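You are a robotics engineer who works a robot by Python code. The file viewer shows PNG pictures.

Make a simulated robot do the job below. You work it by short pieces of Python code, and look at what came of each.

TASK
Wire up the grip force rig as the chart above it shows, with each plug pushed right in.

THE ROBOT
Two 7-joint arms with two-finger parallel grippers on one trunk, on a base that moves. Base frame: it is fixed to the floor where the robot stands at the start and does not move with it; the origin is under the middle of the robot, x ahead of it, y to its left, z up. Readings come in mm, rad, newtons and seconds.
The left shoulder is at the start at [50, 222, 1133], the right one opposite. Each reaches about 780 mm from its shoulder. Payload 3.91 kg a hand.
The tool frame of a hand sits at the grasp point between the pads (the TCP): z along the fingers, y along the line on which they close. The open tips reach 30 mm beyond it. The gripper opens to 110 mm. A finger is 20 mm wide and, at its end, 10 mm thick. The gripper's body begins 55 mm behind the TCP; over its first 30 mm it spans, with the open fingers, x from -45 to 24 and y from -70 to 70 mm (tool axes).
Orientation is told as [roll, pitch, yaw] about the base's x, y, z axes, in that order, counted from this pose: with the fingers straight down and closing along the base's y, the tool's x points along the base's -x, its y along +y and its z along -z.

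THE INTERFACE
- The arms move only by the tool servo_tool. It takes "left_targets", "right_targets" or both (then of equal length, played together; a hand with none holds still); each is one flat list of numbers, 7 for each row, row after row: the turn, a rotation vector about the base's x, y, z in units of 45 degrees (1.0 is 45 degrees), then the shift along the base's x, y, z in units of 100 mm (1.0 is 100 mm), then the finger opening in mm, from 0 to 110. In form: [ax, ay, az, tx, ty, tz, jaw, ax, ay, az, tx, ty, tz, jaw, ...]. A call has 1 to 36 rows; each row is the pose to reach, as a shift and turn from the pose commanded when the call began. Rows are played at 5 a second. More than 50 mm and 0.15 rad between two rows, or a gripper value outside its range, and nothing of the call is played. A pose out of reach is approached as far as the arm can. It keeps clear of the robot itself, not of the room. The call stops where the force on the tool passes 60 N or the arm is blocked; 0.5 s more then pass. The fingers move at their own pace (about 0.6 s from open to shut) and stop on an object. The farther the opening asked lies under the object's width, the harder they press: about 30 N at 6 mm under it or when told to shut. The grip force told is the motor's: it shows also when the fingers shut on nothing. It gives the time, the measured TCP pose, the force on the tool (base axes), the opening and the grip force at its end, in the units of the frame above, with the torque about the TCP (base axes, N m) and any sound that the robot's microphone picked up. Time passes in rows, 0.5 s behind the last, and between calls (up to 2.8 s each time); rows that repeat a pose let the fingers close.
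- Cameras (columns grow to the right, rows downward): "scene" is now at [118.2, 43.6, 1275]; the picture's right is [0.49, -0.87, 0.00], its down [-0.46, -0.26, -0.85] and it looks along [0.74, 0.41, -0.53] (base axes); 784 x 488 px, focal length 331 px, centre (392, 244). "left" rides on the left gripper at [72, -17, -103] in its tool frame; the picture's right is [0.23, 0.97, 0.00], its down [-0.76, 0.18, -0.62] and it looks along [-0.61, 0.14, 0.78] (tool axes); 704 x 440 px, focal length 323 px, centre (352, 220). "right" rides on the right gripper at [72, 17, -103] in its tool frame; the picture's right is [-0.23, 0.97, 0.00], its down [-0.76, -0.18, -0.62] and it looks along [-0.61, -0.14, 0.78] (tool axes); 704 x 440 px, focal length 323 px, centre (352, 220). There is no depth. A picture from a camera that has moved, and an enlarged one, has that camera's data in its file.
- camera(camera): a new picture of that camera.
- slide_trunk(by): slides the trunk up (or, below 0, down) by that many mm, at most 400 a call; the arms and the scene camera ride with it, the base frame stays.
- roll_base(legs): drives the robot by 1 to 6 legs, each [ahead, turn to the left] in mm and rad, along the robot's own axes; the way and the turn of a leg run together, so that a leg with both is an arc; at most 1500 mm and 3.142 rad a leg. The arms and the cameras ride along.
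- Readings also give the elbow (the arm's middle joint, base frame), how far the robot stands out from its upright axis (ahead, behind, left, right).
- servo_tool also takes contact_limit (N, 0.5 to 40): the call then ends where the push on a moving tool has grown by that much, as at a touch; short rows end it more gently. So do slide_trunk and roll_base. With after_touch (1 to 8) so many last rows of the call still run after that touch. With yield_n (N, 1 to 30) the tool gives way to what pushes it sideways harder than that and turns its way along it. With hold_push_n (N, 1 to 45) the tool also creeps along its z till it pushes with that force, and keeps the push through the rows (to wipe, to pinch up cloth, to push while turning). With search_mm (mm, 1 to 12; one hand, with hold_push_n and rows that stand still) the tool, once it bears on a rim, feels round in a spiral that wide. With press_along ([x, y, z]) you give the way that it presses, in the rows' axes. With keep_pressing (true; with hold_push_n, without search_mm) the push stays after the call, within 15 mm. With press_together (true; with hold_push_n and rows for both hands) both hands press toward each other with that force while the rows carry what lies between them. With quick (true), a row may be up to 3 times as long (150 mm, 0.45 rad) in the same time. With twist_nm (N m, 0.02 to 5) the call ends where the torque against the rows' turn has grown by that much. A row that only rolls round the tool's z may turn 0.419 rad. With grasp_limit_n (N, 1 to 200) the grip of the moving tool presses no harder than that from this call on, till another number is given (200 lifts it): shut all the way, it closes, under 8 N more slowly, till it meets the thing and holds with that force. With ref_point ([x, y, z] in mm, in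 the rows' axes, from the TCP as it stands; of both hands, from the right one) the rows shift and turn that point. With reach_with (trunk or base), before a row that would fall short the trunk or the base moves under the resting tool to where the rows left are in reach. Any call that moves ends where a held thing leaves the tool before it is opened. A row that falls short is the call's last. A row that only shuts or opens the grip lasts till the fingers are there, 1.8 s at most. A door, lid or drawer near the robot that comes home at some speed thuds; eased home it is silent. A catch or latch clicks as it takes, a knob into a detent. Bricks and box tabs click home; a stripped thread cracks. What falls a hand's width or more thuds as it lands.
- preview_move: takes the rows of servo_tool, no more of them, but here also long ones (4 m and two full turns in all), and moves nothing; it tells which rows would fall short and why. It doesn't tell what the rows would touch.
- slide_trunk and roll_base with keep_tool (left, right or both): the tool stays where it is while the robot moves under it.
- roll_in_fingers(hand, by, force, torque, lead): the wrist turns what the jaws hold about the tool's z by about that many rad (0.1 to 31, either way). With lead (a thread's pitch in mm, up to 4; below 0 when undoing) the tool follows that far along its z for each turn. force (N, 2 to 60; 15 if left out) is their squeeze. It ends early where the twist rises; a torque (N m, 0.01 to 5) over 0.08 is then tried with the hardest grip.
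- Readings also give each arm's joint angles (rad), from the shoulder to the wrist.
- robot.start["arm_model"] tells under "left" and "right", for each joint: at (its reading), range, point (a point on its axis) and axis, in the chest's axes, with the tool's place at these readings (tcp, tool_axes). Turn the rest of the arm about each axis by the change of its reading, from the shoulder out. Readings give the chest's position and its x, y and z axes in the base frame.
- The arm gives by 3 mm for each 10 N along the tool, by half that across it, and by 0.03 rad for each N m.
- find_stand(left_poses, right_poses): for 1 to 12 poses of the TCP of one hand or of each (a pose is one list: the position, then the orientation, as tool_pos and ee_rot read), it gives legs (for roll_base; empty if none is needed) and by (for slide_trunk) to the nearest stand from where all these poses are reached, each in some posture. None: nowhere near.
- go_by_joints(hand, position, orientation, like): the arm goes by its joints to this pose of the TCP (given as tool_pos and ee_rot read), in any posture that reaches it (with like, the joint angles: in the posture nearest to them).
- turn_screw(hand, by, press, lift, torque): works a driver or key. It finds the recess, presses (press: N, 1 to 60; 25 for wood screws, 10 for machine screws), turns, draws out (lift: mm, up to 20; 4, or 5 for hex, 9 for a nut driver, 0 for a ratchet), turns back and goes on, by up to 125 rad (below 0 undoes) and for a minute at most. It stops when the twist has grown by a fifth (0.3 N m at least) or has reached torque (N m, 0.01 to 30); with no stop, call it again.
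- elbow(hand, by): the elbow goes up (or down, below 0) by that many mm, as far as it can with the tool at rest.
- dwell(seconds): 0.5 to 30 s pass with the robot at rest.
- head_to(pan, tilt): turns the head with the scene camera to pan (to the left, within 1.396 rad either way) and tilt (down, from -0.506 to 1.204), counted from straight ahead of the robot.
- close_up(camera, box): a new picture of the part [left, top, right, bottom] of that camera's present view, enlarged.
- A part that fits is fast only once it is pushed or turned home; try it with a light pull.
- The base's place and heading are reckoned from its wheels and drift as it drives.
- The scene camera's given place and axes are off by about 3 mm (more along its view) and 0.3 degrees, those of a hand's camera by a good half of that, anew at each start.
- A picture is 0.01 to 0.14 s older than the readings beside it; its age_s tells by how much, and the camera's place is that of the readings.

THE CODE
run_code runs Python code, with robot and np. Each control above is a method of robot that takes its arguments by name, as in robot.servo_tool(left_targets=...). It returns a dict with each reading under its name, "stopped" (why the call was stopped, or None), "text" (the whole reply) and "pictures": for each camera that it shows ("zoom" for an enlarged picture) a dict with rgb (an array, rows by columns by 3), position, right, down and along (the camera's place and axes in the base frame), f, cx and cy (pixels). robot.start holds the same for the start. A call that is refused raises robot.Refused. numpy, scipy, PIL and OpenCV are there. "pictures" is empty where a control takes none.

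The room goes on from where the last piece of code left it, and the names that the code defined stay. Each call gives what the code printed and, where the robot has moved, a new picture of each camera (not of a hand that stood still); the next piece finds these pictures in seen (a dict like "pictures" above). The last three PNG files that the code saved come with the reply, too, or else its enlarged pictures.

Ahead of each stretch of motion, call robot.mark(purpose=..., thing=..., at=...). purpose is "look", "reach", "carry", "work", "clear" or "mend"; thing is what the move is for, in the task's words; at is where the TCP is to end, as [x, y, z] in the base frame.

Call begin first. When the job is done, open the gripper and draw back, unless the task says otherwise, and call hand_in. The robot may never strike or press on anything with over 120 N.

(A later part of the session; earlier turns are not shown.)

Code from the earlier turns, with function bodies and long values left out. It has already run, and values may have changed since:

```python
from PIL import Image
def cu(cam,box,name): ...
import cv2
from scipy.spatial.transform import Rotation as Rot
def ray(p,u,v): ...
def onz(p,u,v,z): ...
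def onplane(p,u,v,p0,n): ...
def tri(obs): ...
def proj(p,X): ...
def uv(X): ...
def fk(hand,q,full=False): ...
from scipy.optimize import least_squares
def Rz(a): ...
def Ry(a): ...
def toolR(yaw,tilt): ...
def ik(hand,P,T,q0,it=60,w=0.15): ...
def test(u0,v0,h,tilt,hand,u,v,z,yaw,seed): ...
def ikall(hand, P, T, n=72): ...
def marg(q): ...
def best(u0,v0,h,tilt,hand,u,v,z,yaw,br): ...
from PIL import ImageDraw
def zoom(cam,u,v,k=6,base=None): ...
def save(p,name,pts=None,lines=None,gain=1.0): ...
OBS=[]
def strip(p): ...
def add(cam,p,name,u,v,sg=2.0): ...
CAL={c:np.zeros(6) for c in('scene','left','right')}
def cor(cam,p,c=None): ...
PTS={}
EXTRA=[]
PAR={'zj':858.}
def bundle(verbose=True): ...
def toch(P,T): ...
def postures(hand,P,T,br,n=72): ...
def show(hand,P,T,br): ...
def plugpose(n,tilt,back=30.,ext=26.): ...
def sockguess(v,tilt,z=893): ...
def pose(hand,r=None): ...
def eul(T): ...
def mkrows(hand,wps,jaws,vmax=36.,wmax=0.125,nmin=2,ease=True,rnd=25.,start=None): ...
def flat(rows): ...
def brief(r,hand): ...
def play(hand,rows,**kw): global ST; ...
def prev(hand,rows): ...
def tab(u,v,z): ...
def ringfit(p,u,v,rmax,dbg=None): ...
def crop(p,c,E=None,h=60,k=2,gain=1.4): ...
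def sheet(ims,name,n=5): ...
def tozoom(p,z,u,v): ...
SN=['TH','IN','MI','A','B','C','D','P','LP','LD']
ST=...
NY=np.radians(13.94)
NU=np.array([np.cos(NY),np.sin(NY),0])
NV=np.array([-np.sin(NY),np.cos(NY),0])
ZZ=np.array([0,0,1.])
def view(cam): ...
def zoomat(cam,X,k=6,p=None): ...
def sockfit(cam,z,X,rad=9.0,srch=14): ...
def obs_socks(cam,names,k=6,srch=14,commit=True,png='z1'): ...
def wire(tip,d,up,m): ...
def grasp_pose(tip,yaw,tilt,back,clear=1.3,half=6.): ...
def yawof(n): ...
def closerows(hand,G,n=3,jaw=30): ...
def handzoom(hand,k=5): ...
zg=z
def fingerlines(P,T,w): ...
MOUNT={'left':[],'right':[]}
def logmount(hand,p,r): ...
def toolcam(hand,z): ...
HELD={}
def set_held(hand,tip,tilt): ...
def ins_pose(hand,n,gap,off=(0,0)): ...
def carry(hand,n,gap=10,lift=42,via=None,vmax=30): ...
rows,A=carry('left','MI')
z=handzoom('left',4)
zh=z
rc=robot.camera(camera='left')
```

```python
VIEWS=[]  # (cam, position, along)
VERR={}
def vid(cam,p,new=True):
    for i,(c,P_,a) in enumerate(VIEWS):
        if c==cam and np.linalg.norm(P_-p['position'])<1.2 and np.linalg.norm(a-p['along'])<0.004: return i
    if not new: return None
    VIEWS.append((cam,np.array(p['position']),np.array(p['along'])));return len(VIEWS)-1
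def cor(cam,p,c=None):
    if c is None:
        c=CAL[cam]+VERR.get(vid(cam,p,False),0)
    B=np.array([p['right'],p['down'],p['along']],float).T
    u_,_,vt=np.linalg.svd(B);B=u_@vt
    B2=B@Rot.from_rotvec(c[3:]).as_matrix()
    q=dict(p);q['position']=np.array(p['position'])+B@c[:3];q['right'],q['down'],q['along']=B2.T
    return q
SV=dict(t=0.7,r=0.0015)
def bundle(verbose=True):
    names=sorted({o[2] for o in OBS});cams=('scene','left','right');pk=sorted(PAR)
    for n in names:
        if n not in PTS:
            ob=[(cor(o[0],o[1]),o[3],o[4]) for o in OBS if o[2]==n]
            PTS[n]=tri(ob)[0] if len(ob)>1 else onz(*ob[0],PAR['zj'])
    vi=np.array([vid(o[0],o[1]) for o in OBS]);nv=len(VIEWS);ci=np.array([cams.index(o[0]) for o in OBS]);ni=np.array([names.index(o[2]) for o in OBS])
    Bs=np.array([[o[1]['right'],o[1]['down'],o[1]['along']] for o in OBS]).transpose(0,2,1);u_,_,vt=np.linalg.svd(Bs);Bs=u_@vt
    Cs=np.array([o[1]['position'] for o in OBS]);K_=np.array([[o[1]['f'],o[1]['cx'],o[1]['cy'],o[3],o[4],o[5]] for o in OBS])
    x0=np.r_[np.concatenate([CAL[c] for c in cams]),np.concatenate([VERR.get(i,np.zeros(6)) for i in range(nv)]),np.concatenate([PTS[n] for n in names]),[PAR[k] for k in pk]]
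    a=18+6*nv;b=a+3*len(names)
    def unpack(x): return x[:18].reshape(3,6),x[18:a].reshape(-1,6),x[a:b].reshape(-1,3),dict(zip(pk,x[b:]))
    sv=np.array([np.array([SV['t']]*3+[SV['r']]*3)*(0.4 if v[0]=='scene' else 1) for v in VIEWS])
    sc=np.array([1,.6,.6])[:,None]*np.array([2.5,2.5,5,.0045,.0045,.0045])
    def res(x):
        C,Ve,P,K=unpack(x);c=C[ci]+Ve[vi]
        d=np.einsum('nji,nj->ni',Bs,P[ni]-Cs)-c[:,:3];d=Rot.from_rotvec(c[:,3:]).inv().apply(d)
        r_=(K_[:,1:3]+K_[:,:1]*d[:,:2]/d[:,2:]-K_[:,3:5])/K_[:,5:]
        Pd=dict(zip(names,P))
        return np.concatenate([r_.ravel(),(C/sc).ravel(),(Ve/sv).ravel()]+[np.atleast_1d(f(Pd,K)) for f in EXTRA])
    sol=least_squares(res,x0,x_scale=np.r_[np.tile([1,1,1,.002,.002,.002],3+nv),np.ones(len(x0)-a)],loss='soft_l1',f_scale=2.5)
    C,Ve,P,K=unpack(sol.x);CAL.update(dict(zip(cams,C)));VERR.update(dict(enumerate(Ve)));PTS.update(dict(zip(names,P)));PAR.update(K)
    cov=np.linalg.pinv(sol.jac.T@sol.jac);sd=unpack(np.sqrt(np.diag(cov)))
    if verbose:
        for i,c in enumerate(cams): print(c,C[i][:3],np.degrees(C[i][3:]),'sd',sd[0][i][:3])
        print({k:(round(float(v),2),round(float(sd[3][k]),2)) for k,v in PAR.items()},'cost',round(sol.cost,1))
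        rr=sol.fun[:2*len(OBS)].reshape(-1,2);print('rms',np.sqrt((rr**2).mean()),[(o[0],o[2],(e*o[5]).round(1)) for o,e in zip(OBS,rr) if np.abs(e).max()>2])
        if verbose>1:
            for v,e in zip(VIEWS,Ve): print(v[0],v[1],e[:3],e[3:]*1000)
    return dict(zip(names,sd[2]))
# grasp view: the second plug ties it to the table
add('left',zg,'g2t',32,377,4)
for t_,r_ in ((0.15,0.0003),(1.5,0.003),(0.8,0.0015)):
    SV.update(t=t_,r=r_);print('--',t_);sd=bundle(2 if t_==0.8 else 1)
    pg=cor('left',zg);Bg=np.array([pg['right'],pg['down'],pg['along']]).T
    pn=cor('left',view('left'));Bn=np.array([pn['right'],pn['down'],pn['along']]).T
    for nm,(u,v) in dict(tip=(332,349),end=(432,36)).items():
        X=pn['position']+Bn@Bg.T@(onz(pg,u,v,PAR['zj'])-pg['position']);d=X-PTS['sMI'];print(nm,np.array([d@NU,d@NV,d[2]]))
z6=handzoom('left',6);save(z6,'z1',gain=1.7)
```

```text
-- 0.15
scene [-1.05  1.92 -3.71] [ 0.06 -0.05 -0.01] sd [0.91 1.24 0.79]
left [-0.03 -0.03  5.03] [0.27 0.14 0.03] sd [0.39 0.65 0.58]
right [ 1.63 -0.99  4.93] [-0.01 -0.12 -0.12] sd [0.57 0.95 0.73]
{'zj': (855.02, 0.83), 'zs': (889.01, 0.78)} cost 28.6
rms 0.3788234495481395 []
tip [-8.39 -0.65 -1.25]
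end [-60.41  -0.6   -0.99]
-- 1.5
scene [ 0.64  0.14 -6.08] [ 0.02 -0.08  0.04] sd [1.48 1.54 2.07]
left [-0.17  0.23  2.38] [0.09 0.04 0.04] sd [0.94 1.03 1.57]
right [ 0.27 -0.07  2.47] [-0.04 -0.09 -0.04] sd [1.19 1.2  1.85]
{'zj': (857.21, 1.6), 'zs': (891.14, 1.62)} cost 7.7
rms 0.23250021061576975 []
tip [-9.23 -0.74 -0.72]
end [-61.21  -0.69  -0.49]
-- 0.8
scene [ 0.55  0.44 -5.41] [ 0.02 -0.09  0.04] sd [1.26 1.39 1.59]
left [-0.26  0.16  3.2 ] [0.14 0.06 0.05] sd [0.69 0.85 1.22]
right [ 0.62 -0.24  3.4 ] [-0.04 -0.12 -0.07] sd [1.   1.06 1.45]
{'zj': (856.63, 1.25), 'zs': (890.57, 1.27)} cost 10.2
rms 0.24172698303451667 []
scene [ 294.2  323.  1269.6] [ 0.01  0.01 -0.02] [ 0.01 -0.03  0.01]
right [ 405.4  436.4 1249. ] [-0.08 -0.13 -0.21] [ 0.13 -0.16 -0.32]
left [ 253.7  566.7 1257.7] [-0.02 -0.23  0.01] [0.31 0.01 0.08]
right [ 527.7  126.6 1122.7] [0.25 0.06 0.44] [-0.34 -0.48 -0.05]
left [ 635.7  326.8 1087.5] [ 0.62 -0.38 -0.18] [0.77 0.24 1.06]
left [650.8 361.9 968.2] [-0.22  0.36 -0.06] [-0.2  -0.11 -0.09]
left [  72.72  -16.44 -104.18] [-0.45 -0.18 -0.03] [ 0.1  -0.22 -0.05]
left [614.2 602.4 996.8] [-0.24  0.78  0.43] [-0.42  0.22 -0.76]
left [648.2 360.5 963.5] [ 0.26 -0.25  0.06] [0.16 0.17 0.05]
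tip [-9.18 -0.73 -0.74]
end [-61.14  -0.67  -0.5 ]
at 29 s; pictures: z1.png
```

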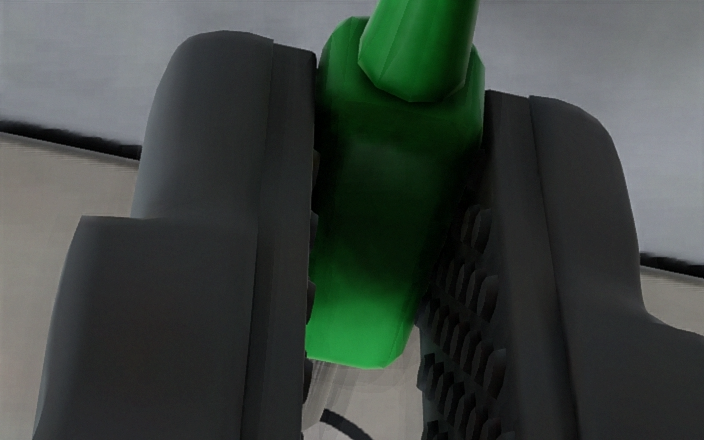

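```python
def camB(p): return np.array([p['right'],p['down'],p['along']]).T
def norm_px(p,u,v): return np.array([(u-p['cx'])/p['f'],(v-p['cy'])/p['f']])*1290
print(norm_px(zg,432,36),norm_px(zh,416,41))
GR={'left':(zg,(332,349),(432,36),lambda:PAR['zj'])}
def plug_now(hand,p=None):
    z_,tp,en,zf=GR[hand];pg=cor(hand,z_);pn=cor(hand,p or view(hand))
    return [pn['position']+camB(pn)@camB(pg).T@(onz(pg,*a,zf())-pg['position']) for a in(tp,en)]
def rel(X,n): d=X-PTS['s'+n];return np.array([d@NU,d@NV,d[2]])
def measure(hand,n,others,k=4):
    obs_socks(hand,others,k=k,srch=18,commit=True,png='z0');bundle(False)
    t,e=plug_now(hand);print('tip',rel(t,n),'end',rel(e,n));return rel(t,n)
def shift(hand,d,n=3,jaw=0,rot=(0,0,0),**kw):
    w=NU*d[0]+NV*d[1]+ZZ*d[2]
    rows=[[*(np.array(rot)/(np.pi/4)*(i+1)/n),*(w/100*(i+1)/n),jaw] for i in range(n)]
    return play(hand,rows,**kw)
robot.mark(purpose='carry',thing='green lead, plug into CELL MIDDLE',at=[float(x) for x in ins_pose('left','MI',-14)[0]])
shift('left',[6.5,0.7,0.8],n=3,contact_limit=4)
o=measure('left','MI',['TH','IN','MI','A','B'])
def tipshot(hand,n,m='j',name='z1',k=6):
    z=zoomat(hand,PTS['s'+n]-NU*12,k);t,e=plug_now(hand)
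    save(cor(hand,z),name,pts=[t,PTS['s'+n]],gain=1.6);return z
tipshot('left','MI')
```

```text
[  57.98 -371.08] [  56.78 -372.08]
stopped None | t 29.7 | left [711.6, 642.4, 918.7] [-0.007, -0.274, 0.243] F [-0.6, 0.1, -0.4] M [0.03, 0.02, 0.0] w 11.1 30.1 q [1.73, 0.525, -1.979, 1.183, 1.662, -1.094, 0.658]
   > left joints allow a turn about the tool's z of: [3.665, -2.269]
left TH shift [3.95 5.55] pts 87 scale 0.016
left IN shift [1.03 5.2 ] pts 90 scale 0.013
left MI shift [-1.44  4.84] pts 38 scale 0.004
left A shift [-5.66  4.52] pts 88 scale 0.013
left B shift [-8.24  4.29] pts 86 scale 0.016
tip [-3.7   0.31 -0.02] end [-55.57   0.38   0.3 ]
at 30 s; pictures: scene, left, z0.png, z1.png
```

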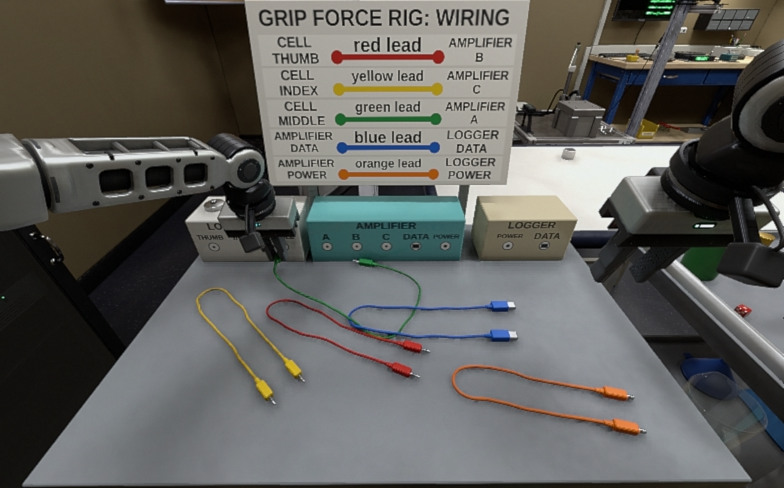

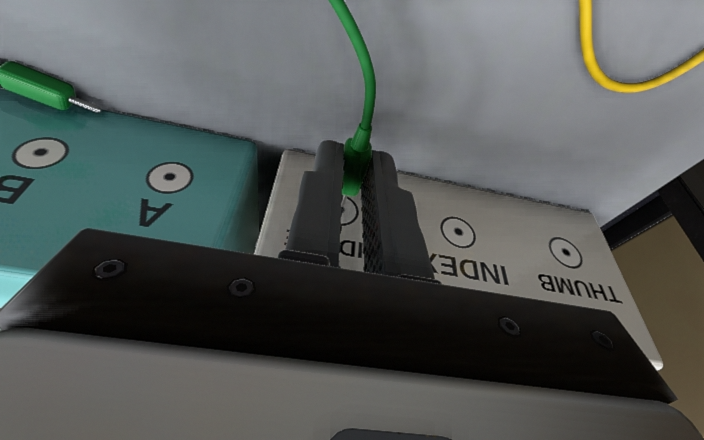

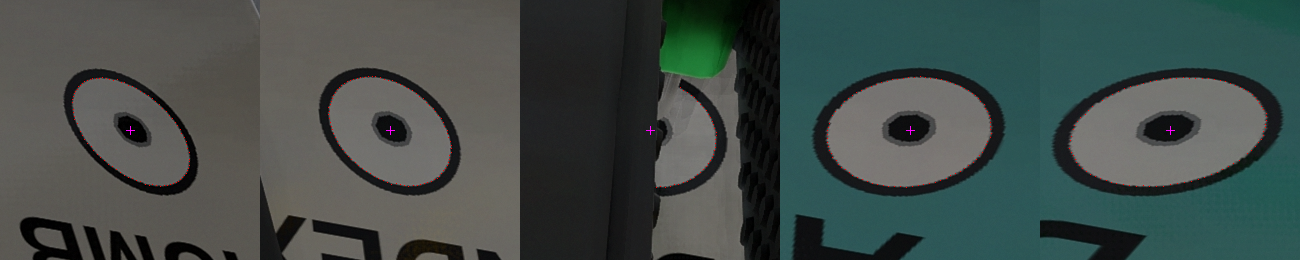

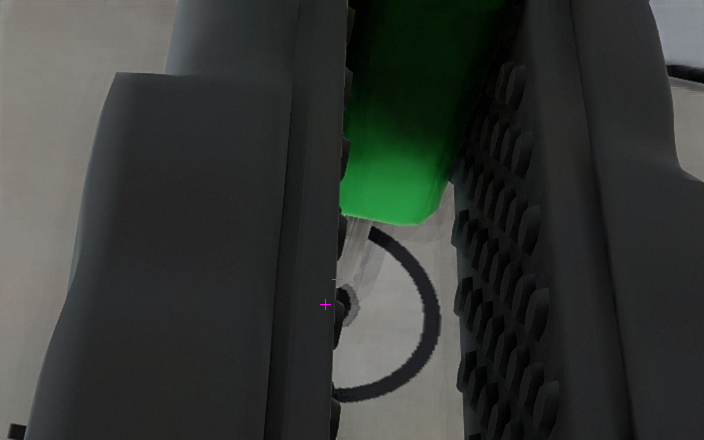

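```python
robot.mark(purpose='work',thing='push green plug into CELL MIDDLE',at=[float(x) for x in ins_pose('left','MI',-14)[0]])
def F(hand):
    f=np.array(ST.get(hand+'_mean force',ST[hand+'_contact_force']));return np.array([f@NU,f@NV,f[2]])
shift('left',[11,-0.2,0],n=8,contact_limit=8);print('F',F('left'))
o=measure('left','MI',['TH','IN','A','B'])
z=tipshot('left','MI')
```

```text
stopped None | t 31.7 | left [721.8, 646.2, 917.1] [-0.008, -0.27, 0.245] F [-3.7, -0.1, -2.4] M [-0.05, 0.13, 0.02] w 11.1 29.7 q [1.709, 0.49, -1.962, 1.1, 1.682, -1.11, 0.609]
   > left joints allow a turn about the tool's z of: [3.491, -2.443]
F [-3.62  0.79 -2.4 ]
left TH shift [8.56 1.2 ] pts 88 scale 0.008
left IN shift [8.94 1.11] pts 89 scale 0.006
left A shift [9.89 1.09] pts 85 scale 0.004
left B shift [10.19  1.16] pts 80 scale 0.006
tip [ 6.75  0.47 -0.44] end [-45.14   0.48   0.18]
at 32 s; pictures: scene, left, z0.png, z1.png
```

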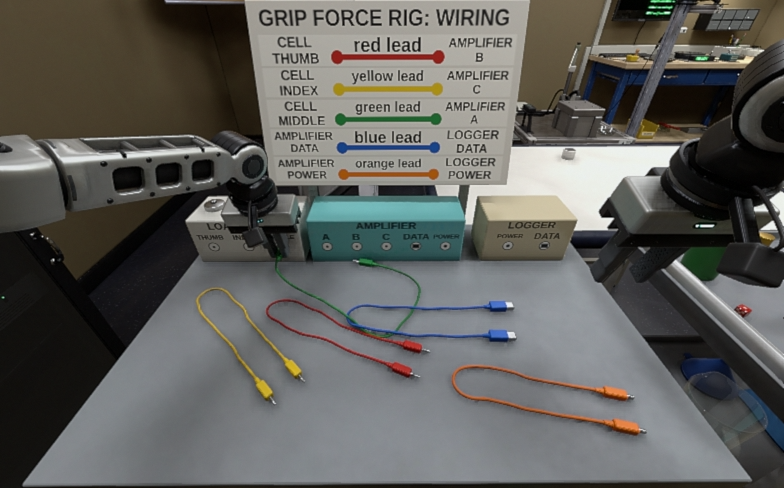

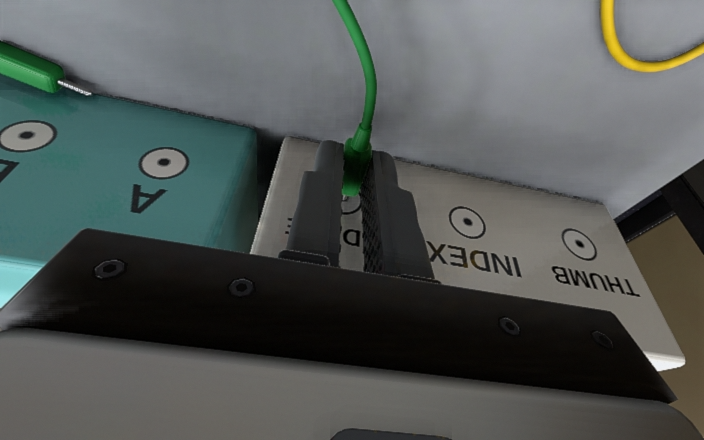

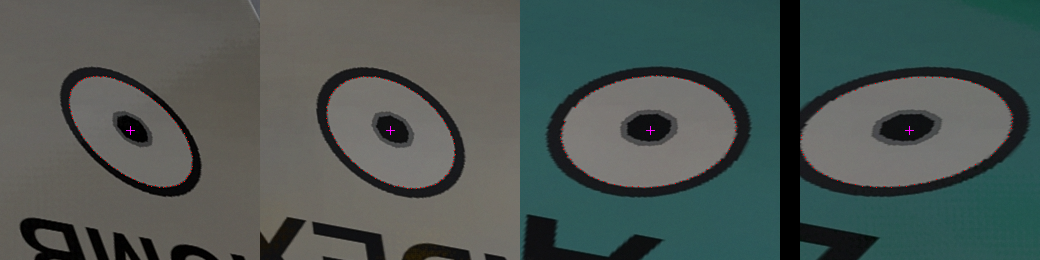

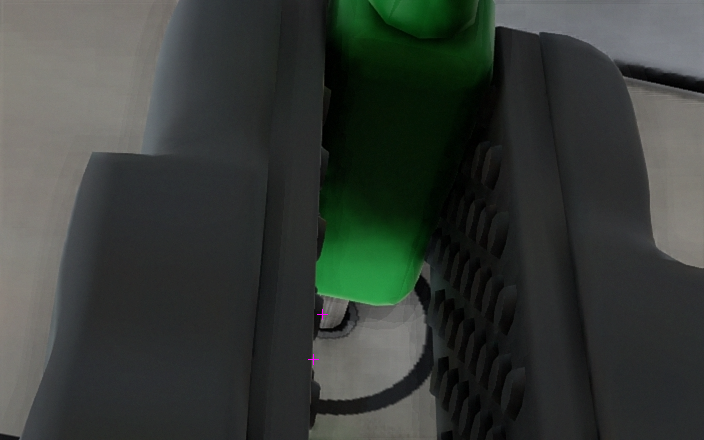

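```python
shift('left',[10.5,-0.1,-0.4],n=7,contact_limit=20);print('F',F('left'))
o=measure('left','MI',['TH','IN','A'])
z=tipshot('left','MI')
```

```text
stopped None | t 33.4 | left [728.2, 647.8, 917.6] [-0.007, -0.267, 0.241] F [-9.2, -2.9, 0.9] M [-0.04, 0.21, 0.01] w 11.1 30.1 q [1.689, 0.461, -1.946, 1.03, 1.698, -1.124, 0.564]
   > left joints allow a turn about the tool's z of: [3.491, -2.443]
   > heard: snap
F [-9.63 -0.6   0.9 ]
left TH shift [-9.99 -4.24] pts 83 scale 0.003
left IN shift [-8.5  -3.24] pts 86 scale 0.001
left A shift [-5.12 -0.81] pts 85 scale 0.001
tip [13.97  0.46 -0.57] end [-37.93   0.63   0.23]
at 33 s; pictures: scene, left, z0.png, z1.png
```

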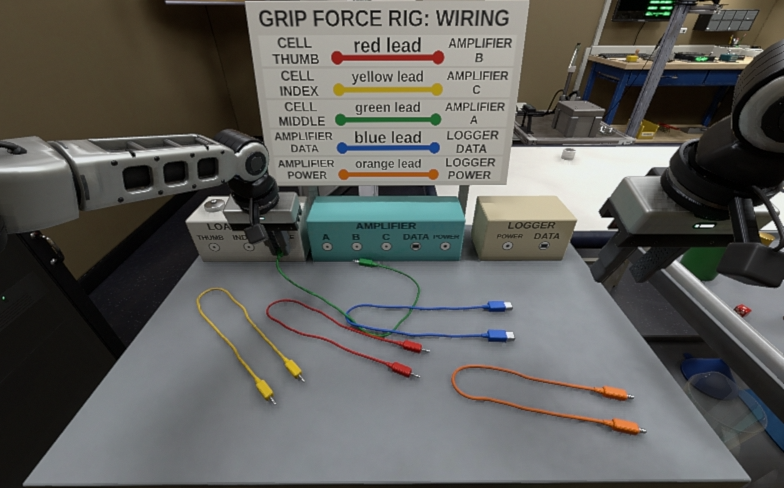

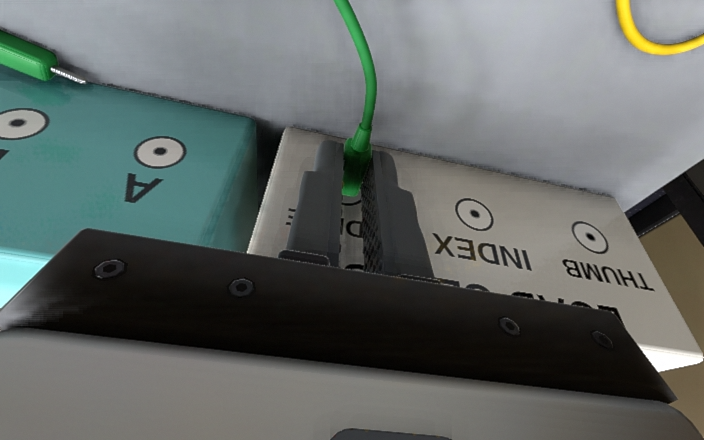

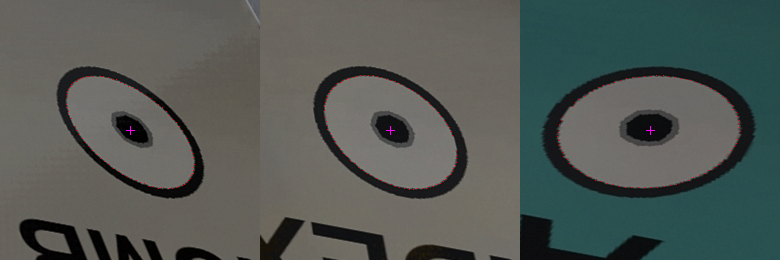

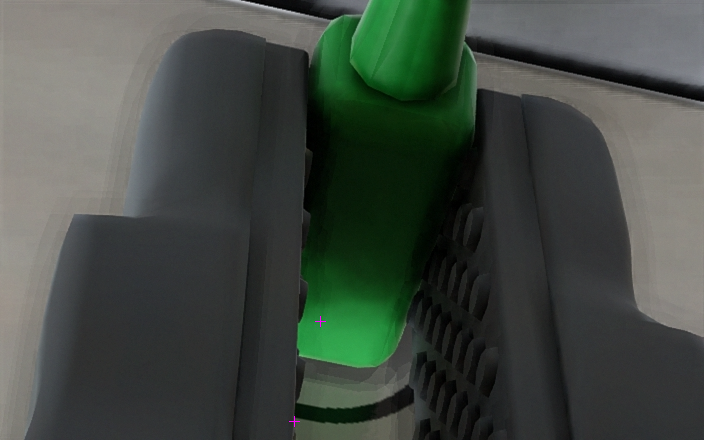

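```python
robot.mark(purpose='work',thing='light pull on green plug in CELL MIDDLE',at=[float(x) for x in pose('left')[0]])
def pull(hand,mm,jaw=0):
    rows=[[0,0,0,*(-NU*mm/100*a),jaw] for a in(0.5,0.8,1,1,1)]
    play(hand,rows);print('F',F(hand))
pull('left',4.4)
o=measure('left','MI',['TH','IN','A'])
save(zoom('scene',375,285,5),'z1',gain=1.5)
save(zoomat('right',tab(340,440,857),4),'z2',gain=1.2)
```

```text
stopped None | t 34.4 | left [728.1, 647.7, 917.2] [-0.009, -0.275, 0.244] F [-0.9, -0.1, -1.3] M [0.01, 0.04, 0.05] w 11.1 29.5 q [1.695, 0.471, -1.95, 1.054, 1.684, -1.11, 0.585]
   > left joints allow a turn about the tool's z of: [3.491, -2.443]
F [-0.67  0.54 -0.69]
left TH shift [-1.5  -2.04] pts 88 scale 0.012
left IN shift [-3.54 -2.75] pts 89 scale 0.008
left A shift [-6.3  -3.67] pts 82 scale 0.005
tip [14.23  0.38 -0.54] end [-37.65   0.34  -0.31]
at 34 s; pictures: scene, z0.png, z1.png, z2.png
```

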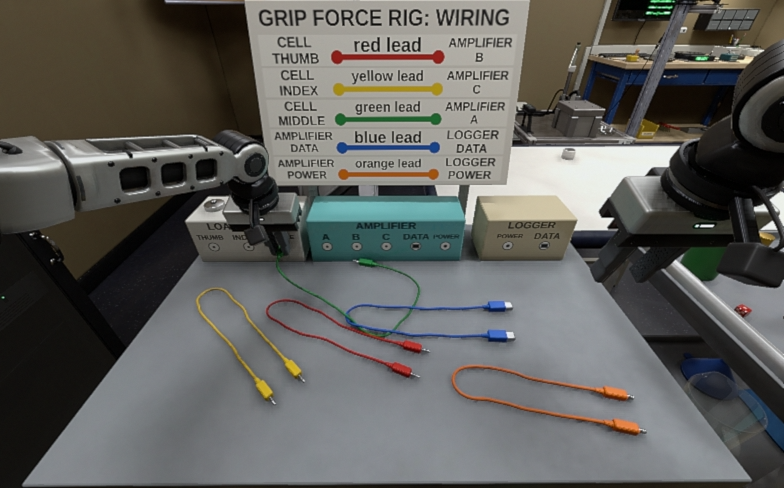

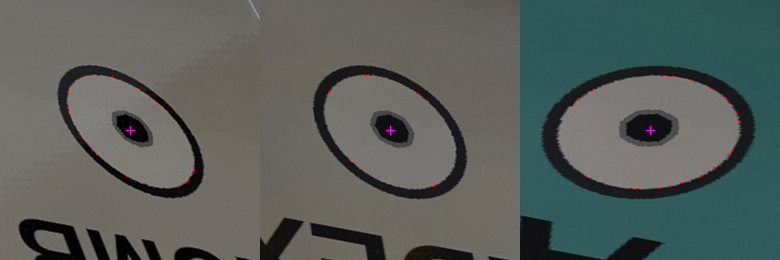

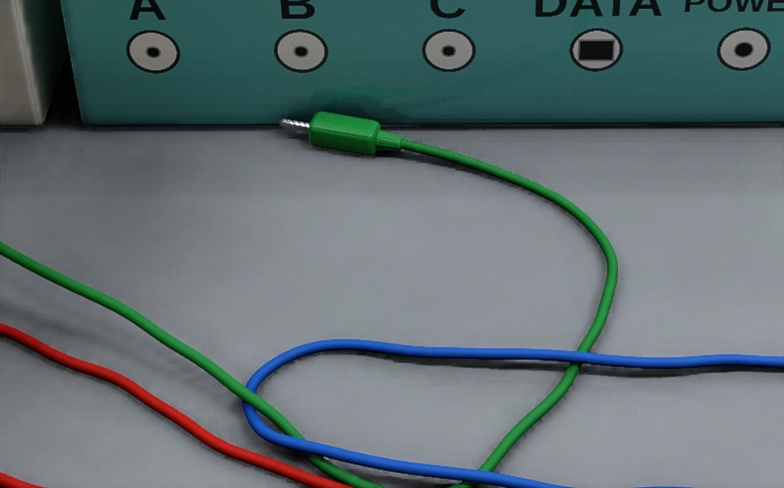

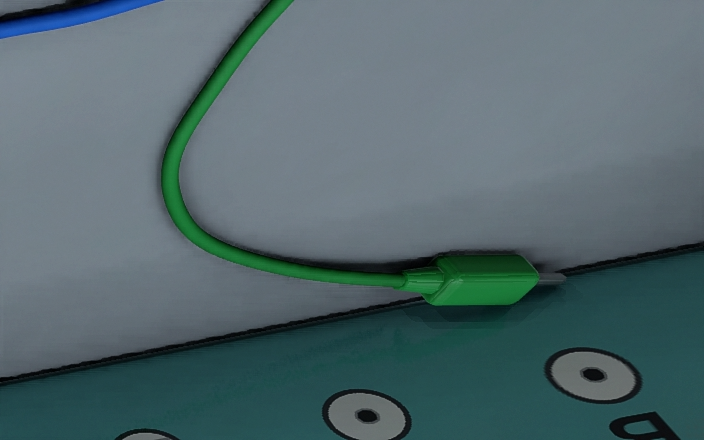

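```python
pull('left',2.4)
o=measure('left','MI',['TH','IN','A'])
def W(a,b,z): # a: along the sockets' axis (0 = box faces), b: to the left of socket C
    X=PTS['sC']+NU*a+NV*b;X[2]=z;return X
def ab(X): d=np.array(X)-PTS['sC'];return np.array([d@NU,d@NV,X[2]])
def topmap(name='z1',ar=(-330,30),br=(-380,420),sc=1.6,z=853,cam='scene',tiles=True):
    p=view(cam);pc=cor(cam,p)
    aa=np.arange(ar[1],ar[0],-1/sc);bb=np.arange(br[1],br[0],-1/sc)
    X=PTS['sC']+aa[:,None,None]*NU+bb[None,:,None]*NV;X[...,2]=z
    d=(X-pc['position'])@camB(pc);x=d[...,0]/d[...,2];y=d[...,1]/d[...,2]
    out=cv2.remap(np.array(p['rgb']),(p['cx']+p['f']*x-.5).astype(np.float32),(p['cy']+p['f']*y-.5).astype(np.float32),cv2.INTER_LINEAR)
    if tiles:
        u=p['cx']+p['f']*x;v=p['cy']+p['f']*y
        for uc in np.arange(max(u.min(),0)+120,min(u.max(),784)+120,250):
            for vc in np.arange(max(v.min(),0)+75,min(v.max(),488)+75,155):
                zz=zoom(cam,uc,vc,3);U_=(zz['cx']+zz['f']*x-.5).astype(np.float32);V_=(zz['cy']+zz['f']*y-.5).astype(np.float32)
                m=(U_>1)&(U_<zz['rgb'].shape[1]-2)&(V_>1)&(V_<zz['rgb'].shape[0]-2)
                out[m]=cv2.remap(np.array(zz['rgb']),U_,V_,cv2.INTER_LINEAR)[m]
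    im=Image.fromarray(np.clip(out*1.3,0,255).astype(np.uint8));dr=ImageDraw.Draw(im)
    for a in range(int(np.ceil(ar[0]/50)*50),ar[1],50):
        for b in range(int(np.ceil(br[0]/50)*50),br[1],50):
            x_,y_=(br[1]-b)*sc,(ar[1]-a)*sc;dr.line([x_-3,y_,x_+3,y_],fill=(255,255,255));dr.line([x_,y_-3,x_,y_+3],fill=(255,255,255))
        dr.text((2,(ar[1]-a)*sc-5),str(a),fill=(255,255,255))
    for b in range(int(np.ceil(br[0]/50)*50),br[1],50): dr.text(((br[1]-b)*sc-8,im.size[1]-12),str(b),fill=(255,255,255))
    im.save(name+'.png')
topmap('z1',ar=(-280,20),br=(-220,280),sc=2.4)
zt=zoom('scene',345,215,6);save(zt,'z2',pts=[W(0,b,z_) for b in(60,100,140) for z_ in(941,946,951)],gain=1.3)
print({n:ab(PTS['s'+n]).round(1) for n in SN})
```

```text
stopped None | t 35.5 | left [729.0, 649.2, 917.5] [-0.009, -0.286, 0.243] F [6.5, 0.6, -1.3] M [0.01, -0.13, 0.0] w 11.1 29.7 q [1.698, 0.48, -1.951, 1.073, 1.672, -1.1, 0.599]
   > left joints allow a turn about the tool's z of: [3.491, -2.443]
F [ 6.81 -1.14 -1.68]
left TH shift [9.95 0.23] pts 88 scale 0.009
left IN shift [ 9.62 -0.65] pts 87 scale 0.006
left A shift [ 8.73 -3.24] pts 85 scale 0.004
tip [14.17  0.45 -0.46] end [-37.71   0.5   -0.65]
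{'TH': array([ -0.3, 338.2, 890.7]), 'IN': array([ -0.2, 270.2, 890.6]), 'MI': array([ -0.1, 202.2, 890.6]), 'A': array([ -0.1, 116.2, 890.6]), 'B': array([ -0.1,  58.1, 890.6]), 'C': array([  0. ,   0. , 890.6]), 'D': array([  0.1, -58. , 890.6]), 'P': array([   0.1, -116.1,  890.6]), 'LP': array([   0.2, -239.1,  890.6]), 'LD': array([   0.3, -311.2,  890.6])}
at 36 s; pictures: scene, z0.png, z1.png, z2.png
```

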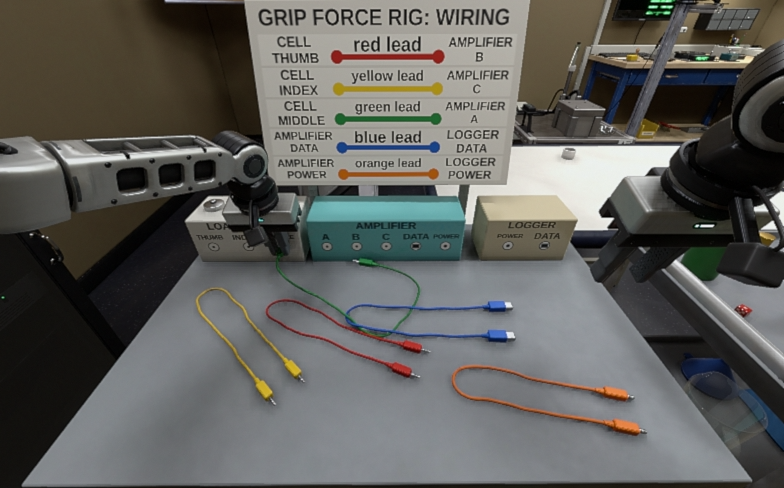

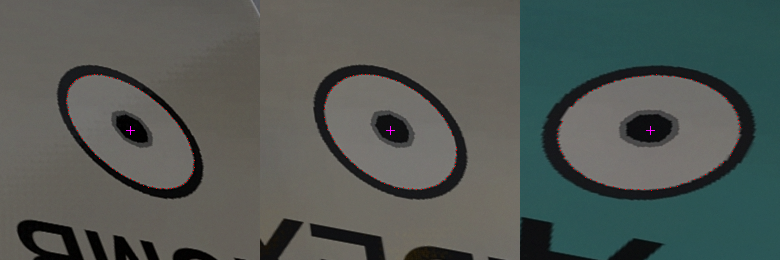

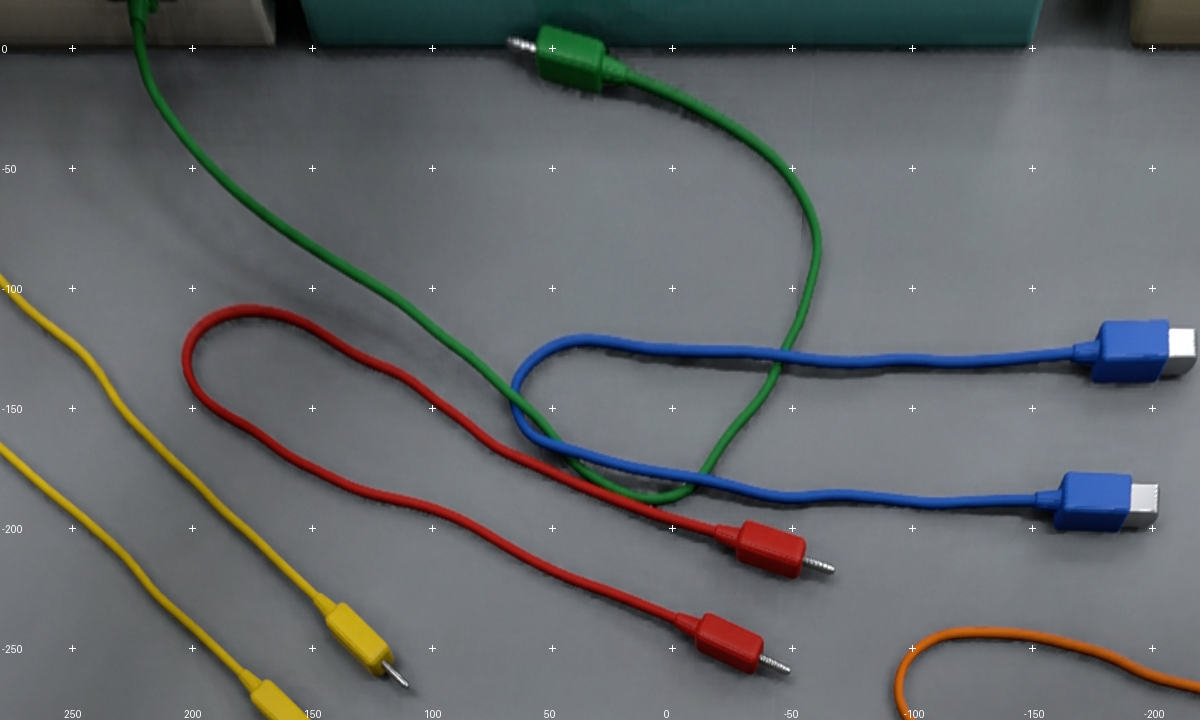

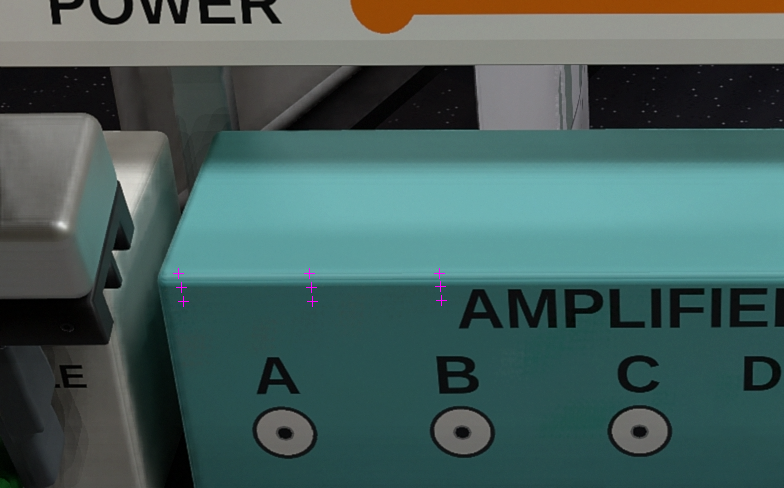

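```python
ZT=PAR['zj']-6
def hand_pts(jaw):
    pts=[]
    g=lambda a,b,n:np.linspace(a,b,n)
    for x in g(-45,24,8):
        for y in g(-70,70,29):
            for z_ in(-55,-70,-85,-110): pts.append((x,y,z_))
    for sy in(-1,1):
        for x in(-10,10):
            for z_ in g(-55,30,18):
                for t in(0,10 if z_>8 else 18): pts.append((x,sy*(jaw/2+t),z_))
    return np.array(pts,float)
def clearance(P,T,jaw):
    X=P+hand_pts(jaw)@T.T;a=(X-PTS['sC'])@NU
    da=-a;dz=X[:,2]-950.6
    d=np.where((da>0)&(dz>0),np.hypot(da,dz),np.maximum(da,dz));return float(d.min()),float(X[:,2].min()-ZT)
zc_=zoomat('scene',W(-40,-35,853),6);pc=cor('scene',zc_)
rgb=np.array(zc_['rgb'],float);m=(rgb[...,1]>rgb[...,0]*1.8)&(rgb[...,1]>rgb[...,2]*1.4)
vv,uu=np.nonzero(m);C_=np.array([ab(onz(pc,u+.5,v+.5,ZT+2)) for u,v in zip(uu[::3],vv[::3])])
for a in(-25,-30,-35,-40,-45,-50,-55,-60):
    k=(np.abs(C_[:,0]-a)<1.5)&(C_[:,1]<10);print(a,C_[k,1].mean().round(1),end='; ')
def pinch_pose(a,b,yaw,tilt,clear=0.3):
    T=toolR(NY+yaw,tilt);d=np.array([np.cos(NY+yaw),np.sin(NY+yaw),0])
    corner=W(a,b,ZT+clear)-d*2.0
    return corner-T@np.array([10,0,30.]),T
k=(np.abs(C_[:,0]+43)<1.5)&(C_[:,1]<10);pb=C_[k,1].mean()
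PP=pinch_pose(-43,pb,np.radians(24),0.48);print(PP[0],clearance(*PP,28))
Q=postures('left',*PP,-1);print(marg(Q).max())
P,T=pose('left')
wps=[(P+[0,0,38]-NU*8,T),(PP[0]+[0,0,62]-NU*22+NV*25,PP[1]),(PP[0]+[0,0,10],PP[1])]
rows=mkrows('left',wps,[28,28,28,28],vmax=32,rnd=24)
for r_ in rows: print(np.round(clearance(P+r_[3:6]*100,Rot.from_rotvec(r_[:3]*np.pi/4).as_matrix()@T,28),1),end='')
prev('left',rows)
```

```text
-25 -11.1; -30 -20.2; -35 -28.1; -40 -35.3; -45 -41.3; -50 -46.0; -55 -50.0; -60 -53.4; [761.28 404.83 882.16] (7.728481649394605, 0.2999999999999545)
0.2325482942523967
[ 6.3 47.1][11.9 69.3][16.2 71.4][20.  69.8][23.9 68.2][27.8 66.7][31.9 65.2][36.1 63.8][38.5 58.8][29.3 34.9][21.8 18.1][13.5 10.3]every row is in reach
at 36 s; pictures: scene, 155_zoom.png
```

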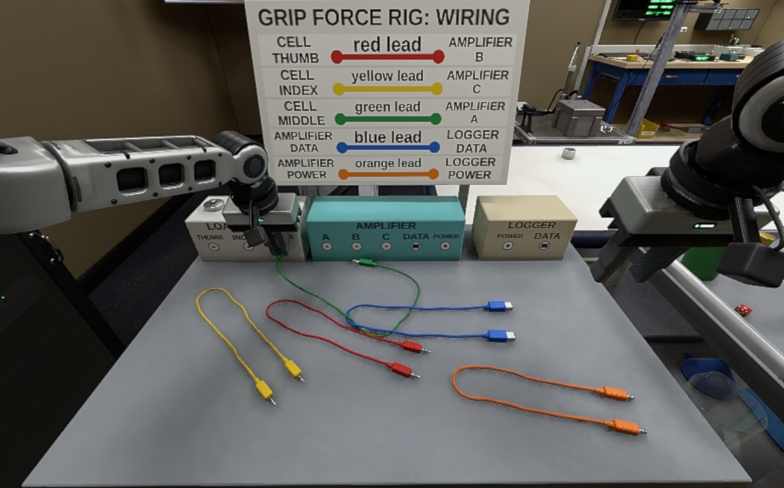

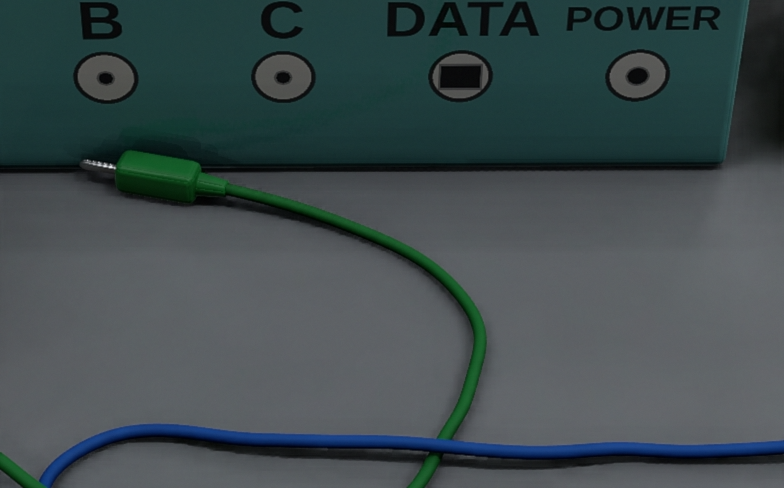

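```python
def release(hand,unload=2.2,jaw=26):
    d=list(NU*unload/100)
    play(hand,[[0,0,0,*d,0],[0,0,0,*d,jaw]])
robot.mark(purpose='clear',thing='green plug in CELL MIDDLE',at=[float(x) for x in pose('left')[0]])
release('left')
P,T=pose('left')
wps=[(P+[0,0,38]-NU*8,T),(PP[0]+[0,0,62]-NU*22+NV*25,PP[1]),(PP[0]+[0,0,9],PP[1])]
rows=mkrows('left',wps,[26,26,28,28],vmax=30,rnd=24)
robot.mark(purpose='mend',thing='green lead: draw its loose plug away from the amplifier',at=[float(x) for x in PP[0]])
play('left',rows)
P,T=pose('left')
z=handzoom('left',3);save(cor('left',z),'z1',pts=[W(-43,pb,ZT+2)],lines=fingerlines(P,T,28),gain=1.5)
save(zoomat('scene',W(-30,200,880),5),'z2',gain=1.4)
save(zoomat('right',W(-30,-40,900),2),'z3',gain=1.2)
```

```text
stopped None | t 36.2 | left [728.2, 648.0, 918.1] [-0.009, -0.277, 0.242] F [-0.2, 0.6, 0.0] M [-0.01, 0.01, 0.02] w 25.7 0.1 q [1.696, 0.476, -1.948, 1.065, 1.681, -1.11, 0.59]
   > left joints allow a turn about the tool's z of: [3.491, -2.443]
stopped None | t 39.2 | left [763.3, 406.8, 891.1] [0.002, -0.48, 0.661] F [0.4, -0.3, -0.6] M [0.0, 0.03, -0.01] w 28.0 0.0 q [1.602, -0.218, -2.035, 0.754, 1.445, -1.204, 1.497]
   > left joints allow a turn about the tool's z of: [4.363, -1.396]
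at 39 s; pictures: scene, left, z1.png, z2.png, z3.png
```

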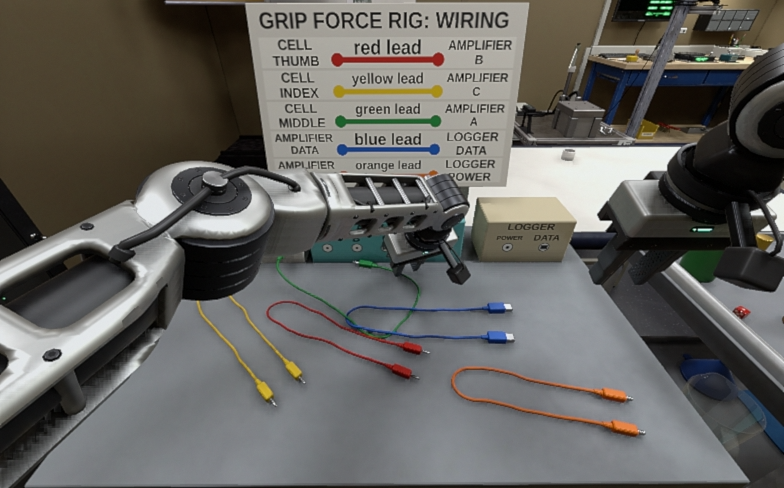

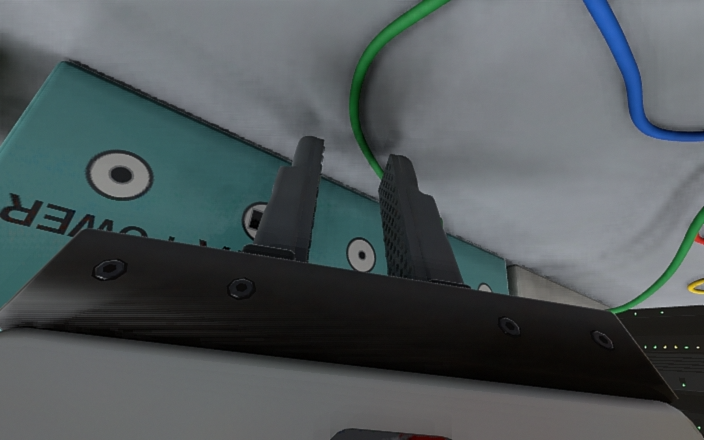

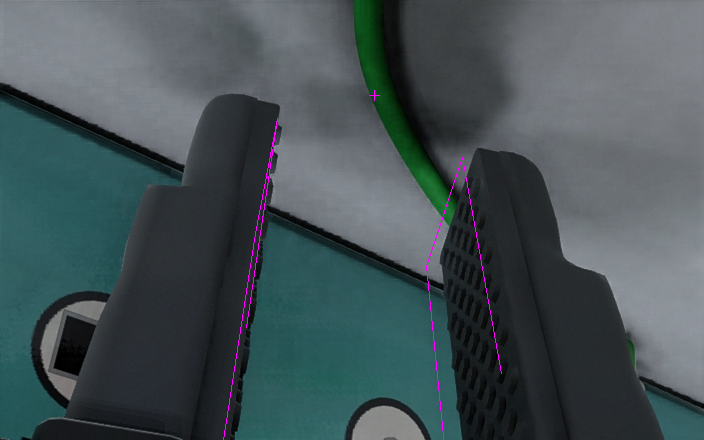

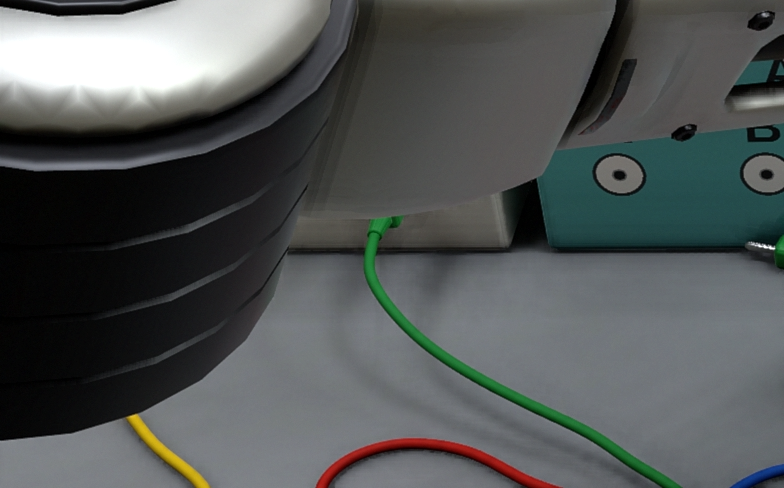

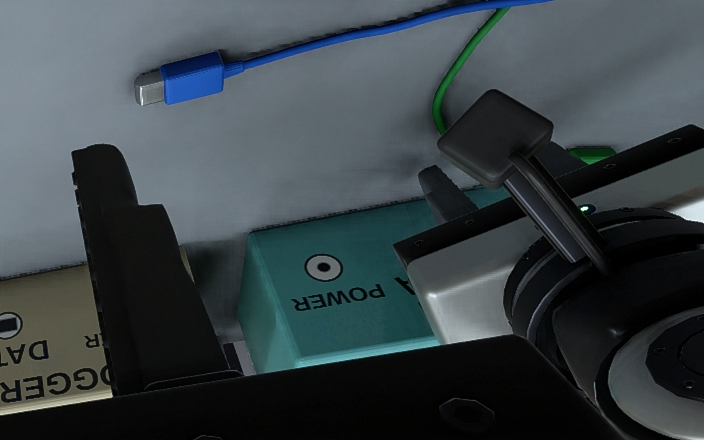

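```python
P,T=pose('left');d=PP[0]-P
rows=[[0,0,0,d[0]/100,d[1]/100,dz/100,28] for dz in(-3,-5.5,-7,-8,-8.8,-9.6,-10.4,-11.2)]
play('left',rows,contact_limit=3);print(F('left'),clearance(*pose('left'),28))
```

```text
stopped None | t 41.0 | left [758.8, 402.2, 881.2] [0.001, -0.48, 0.662] F [-0.6, 0.3, 2.3] M [0.02, -0.01, -0.03] w 27.6 0.0 q [1.583, -0.222, -2.042, 0.757, 1.429, -1.194, 1.517]
   > left joints allow a turn about the tool's z of: [4.538, -1.396]
[-0.51  0.44  2.3 ] (10.647737642737672, -0.6809063699071203)
at 41 s; pictures: scene, left
```

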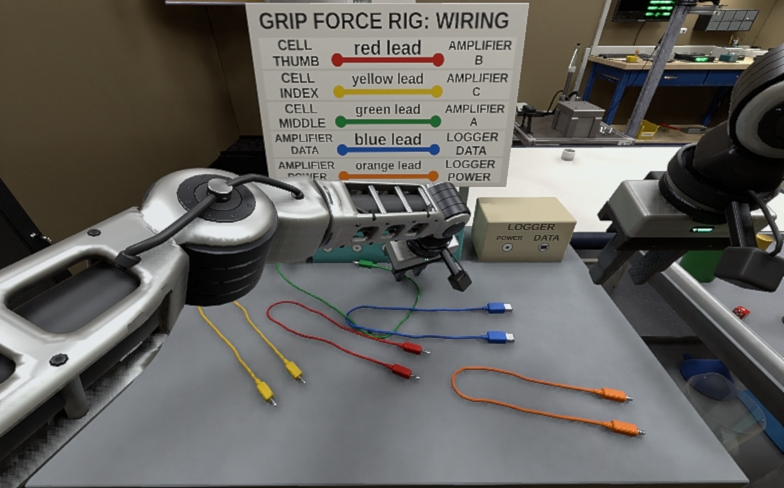

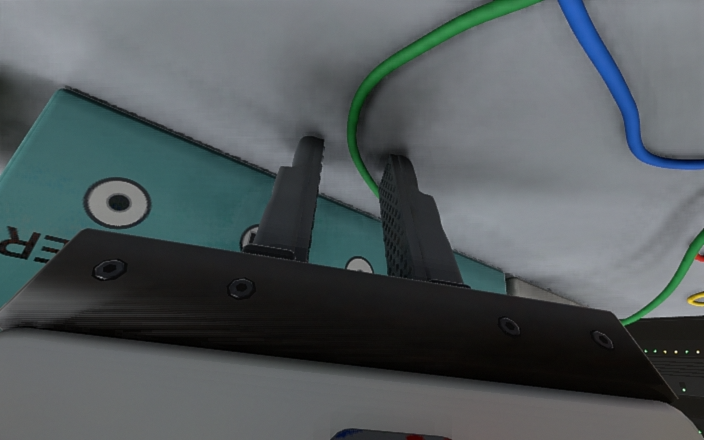

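```python
play('left',[[0,0,0,0,0,0.004,0]])
save(handzoom('left',2.5),'z1',gain=1.5)
```

```text
stopped None | t 41.6 | left [758.9, 401.9, 881.2] [0.001, -0.48, 0.662] F [-0.3, -0.1, 2.6] M [-0.01, 0.01, -0.01] w 2.4 29.7 q [1.585, -0.222, -2.042, 0.761, 1.428, -1.192, 1.52]
   > left joints allow a turn about the tool's z of: [4.538, -1.396]
at 42 s; pictures: scene, left, z1.png
```

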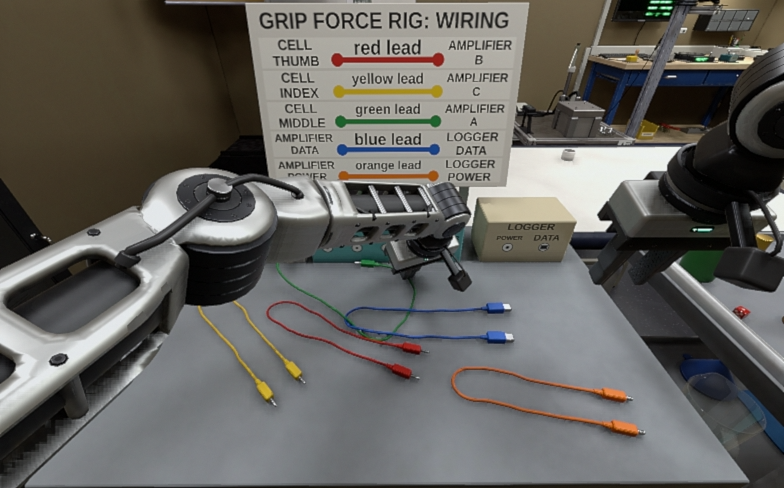

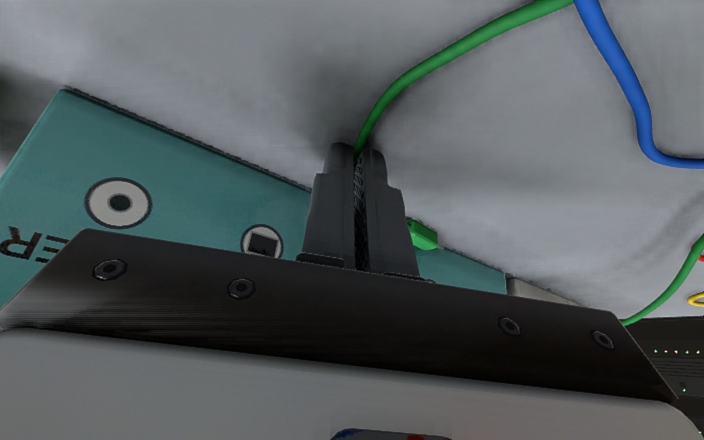

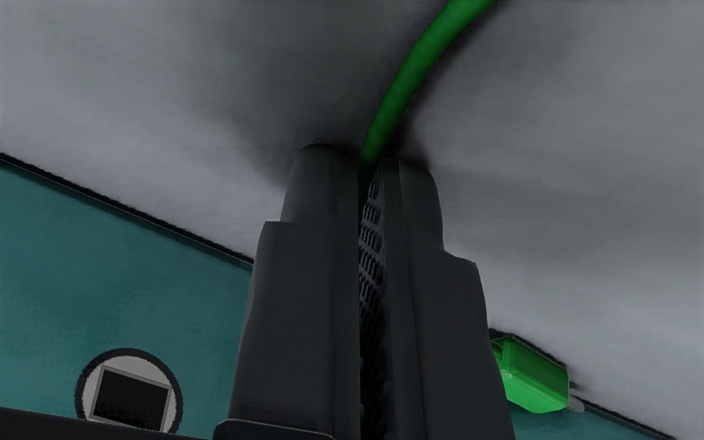

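```python
P,T=pose('left')
E_=P-NU*82+NV*48+ZZ*12
rows=mkrows('left',[(P-NU*10+NV*2+ZZ*11,T),(E_,T)],[0,0,0],vmax=16,rnd=12)
robot.mark(purpose='mend',thing='green lead: draw its loose plug away from the amplifier',at=[float(x) for x in E_])
play('left',rows)
topmap('z1',ar=(-280,20),br=(-220,280),sc=2.0)
```

```text
stopped None | t 43.8 | left [669.2, 429.3, 892.8] [0.001, -0.48, 0.662] F [0.5, 0.5, -0.2] M [-0.01, -0.02, -0.02] w 2.4 29.4 q [1.81, 0.044, -2.122, 1.464, 1.388, -1.194, 1.915]
   > left joints allow a turn about the tool's z of: [4.887, -1.047]
at 44 s; pictures: scene, left, z1.png
```

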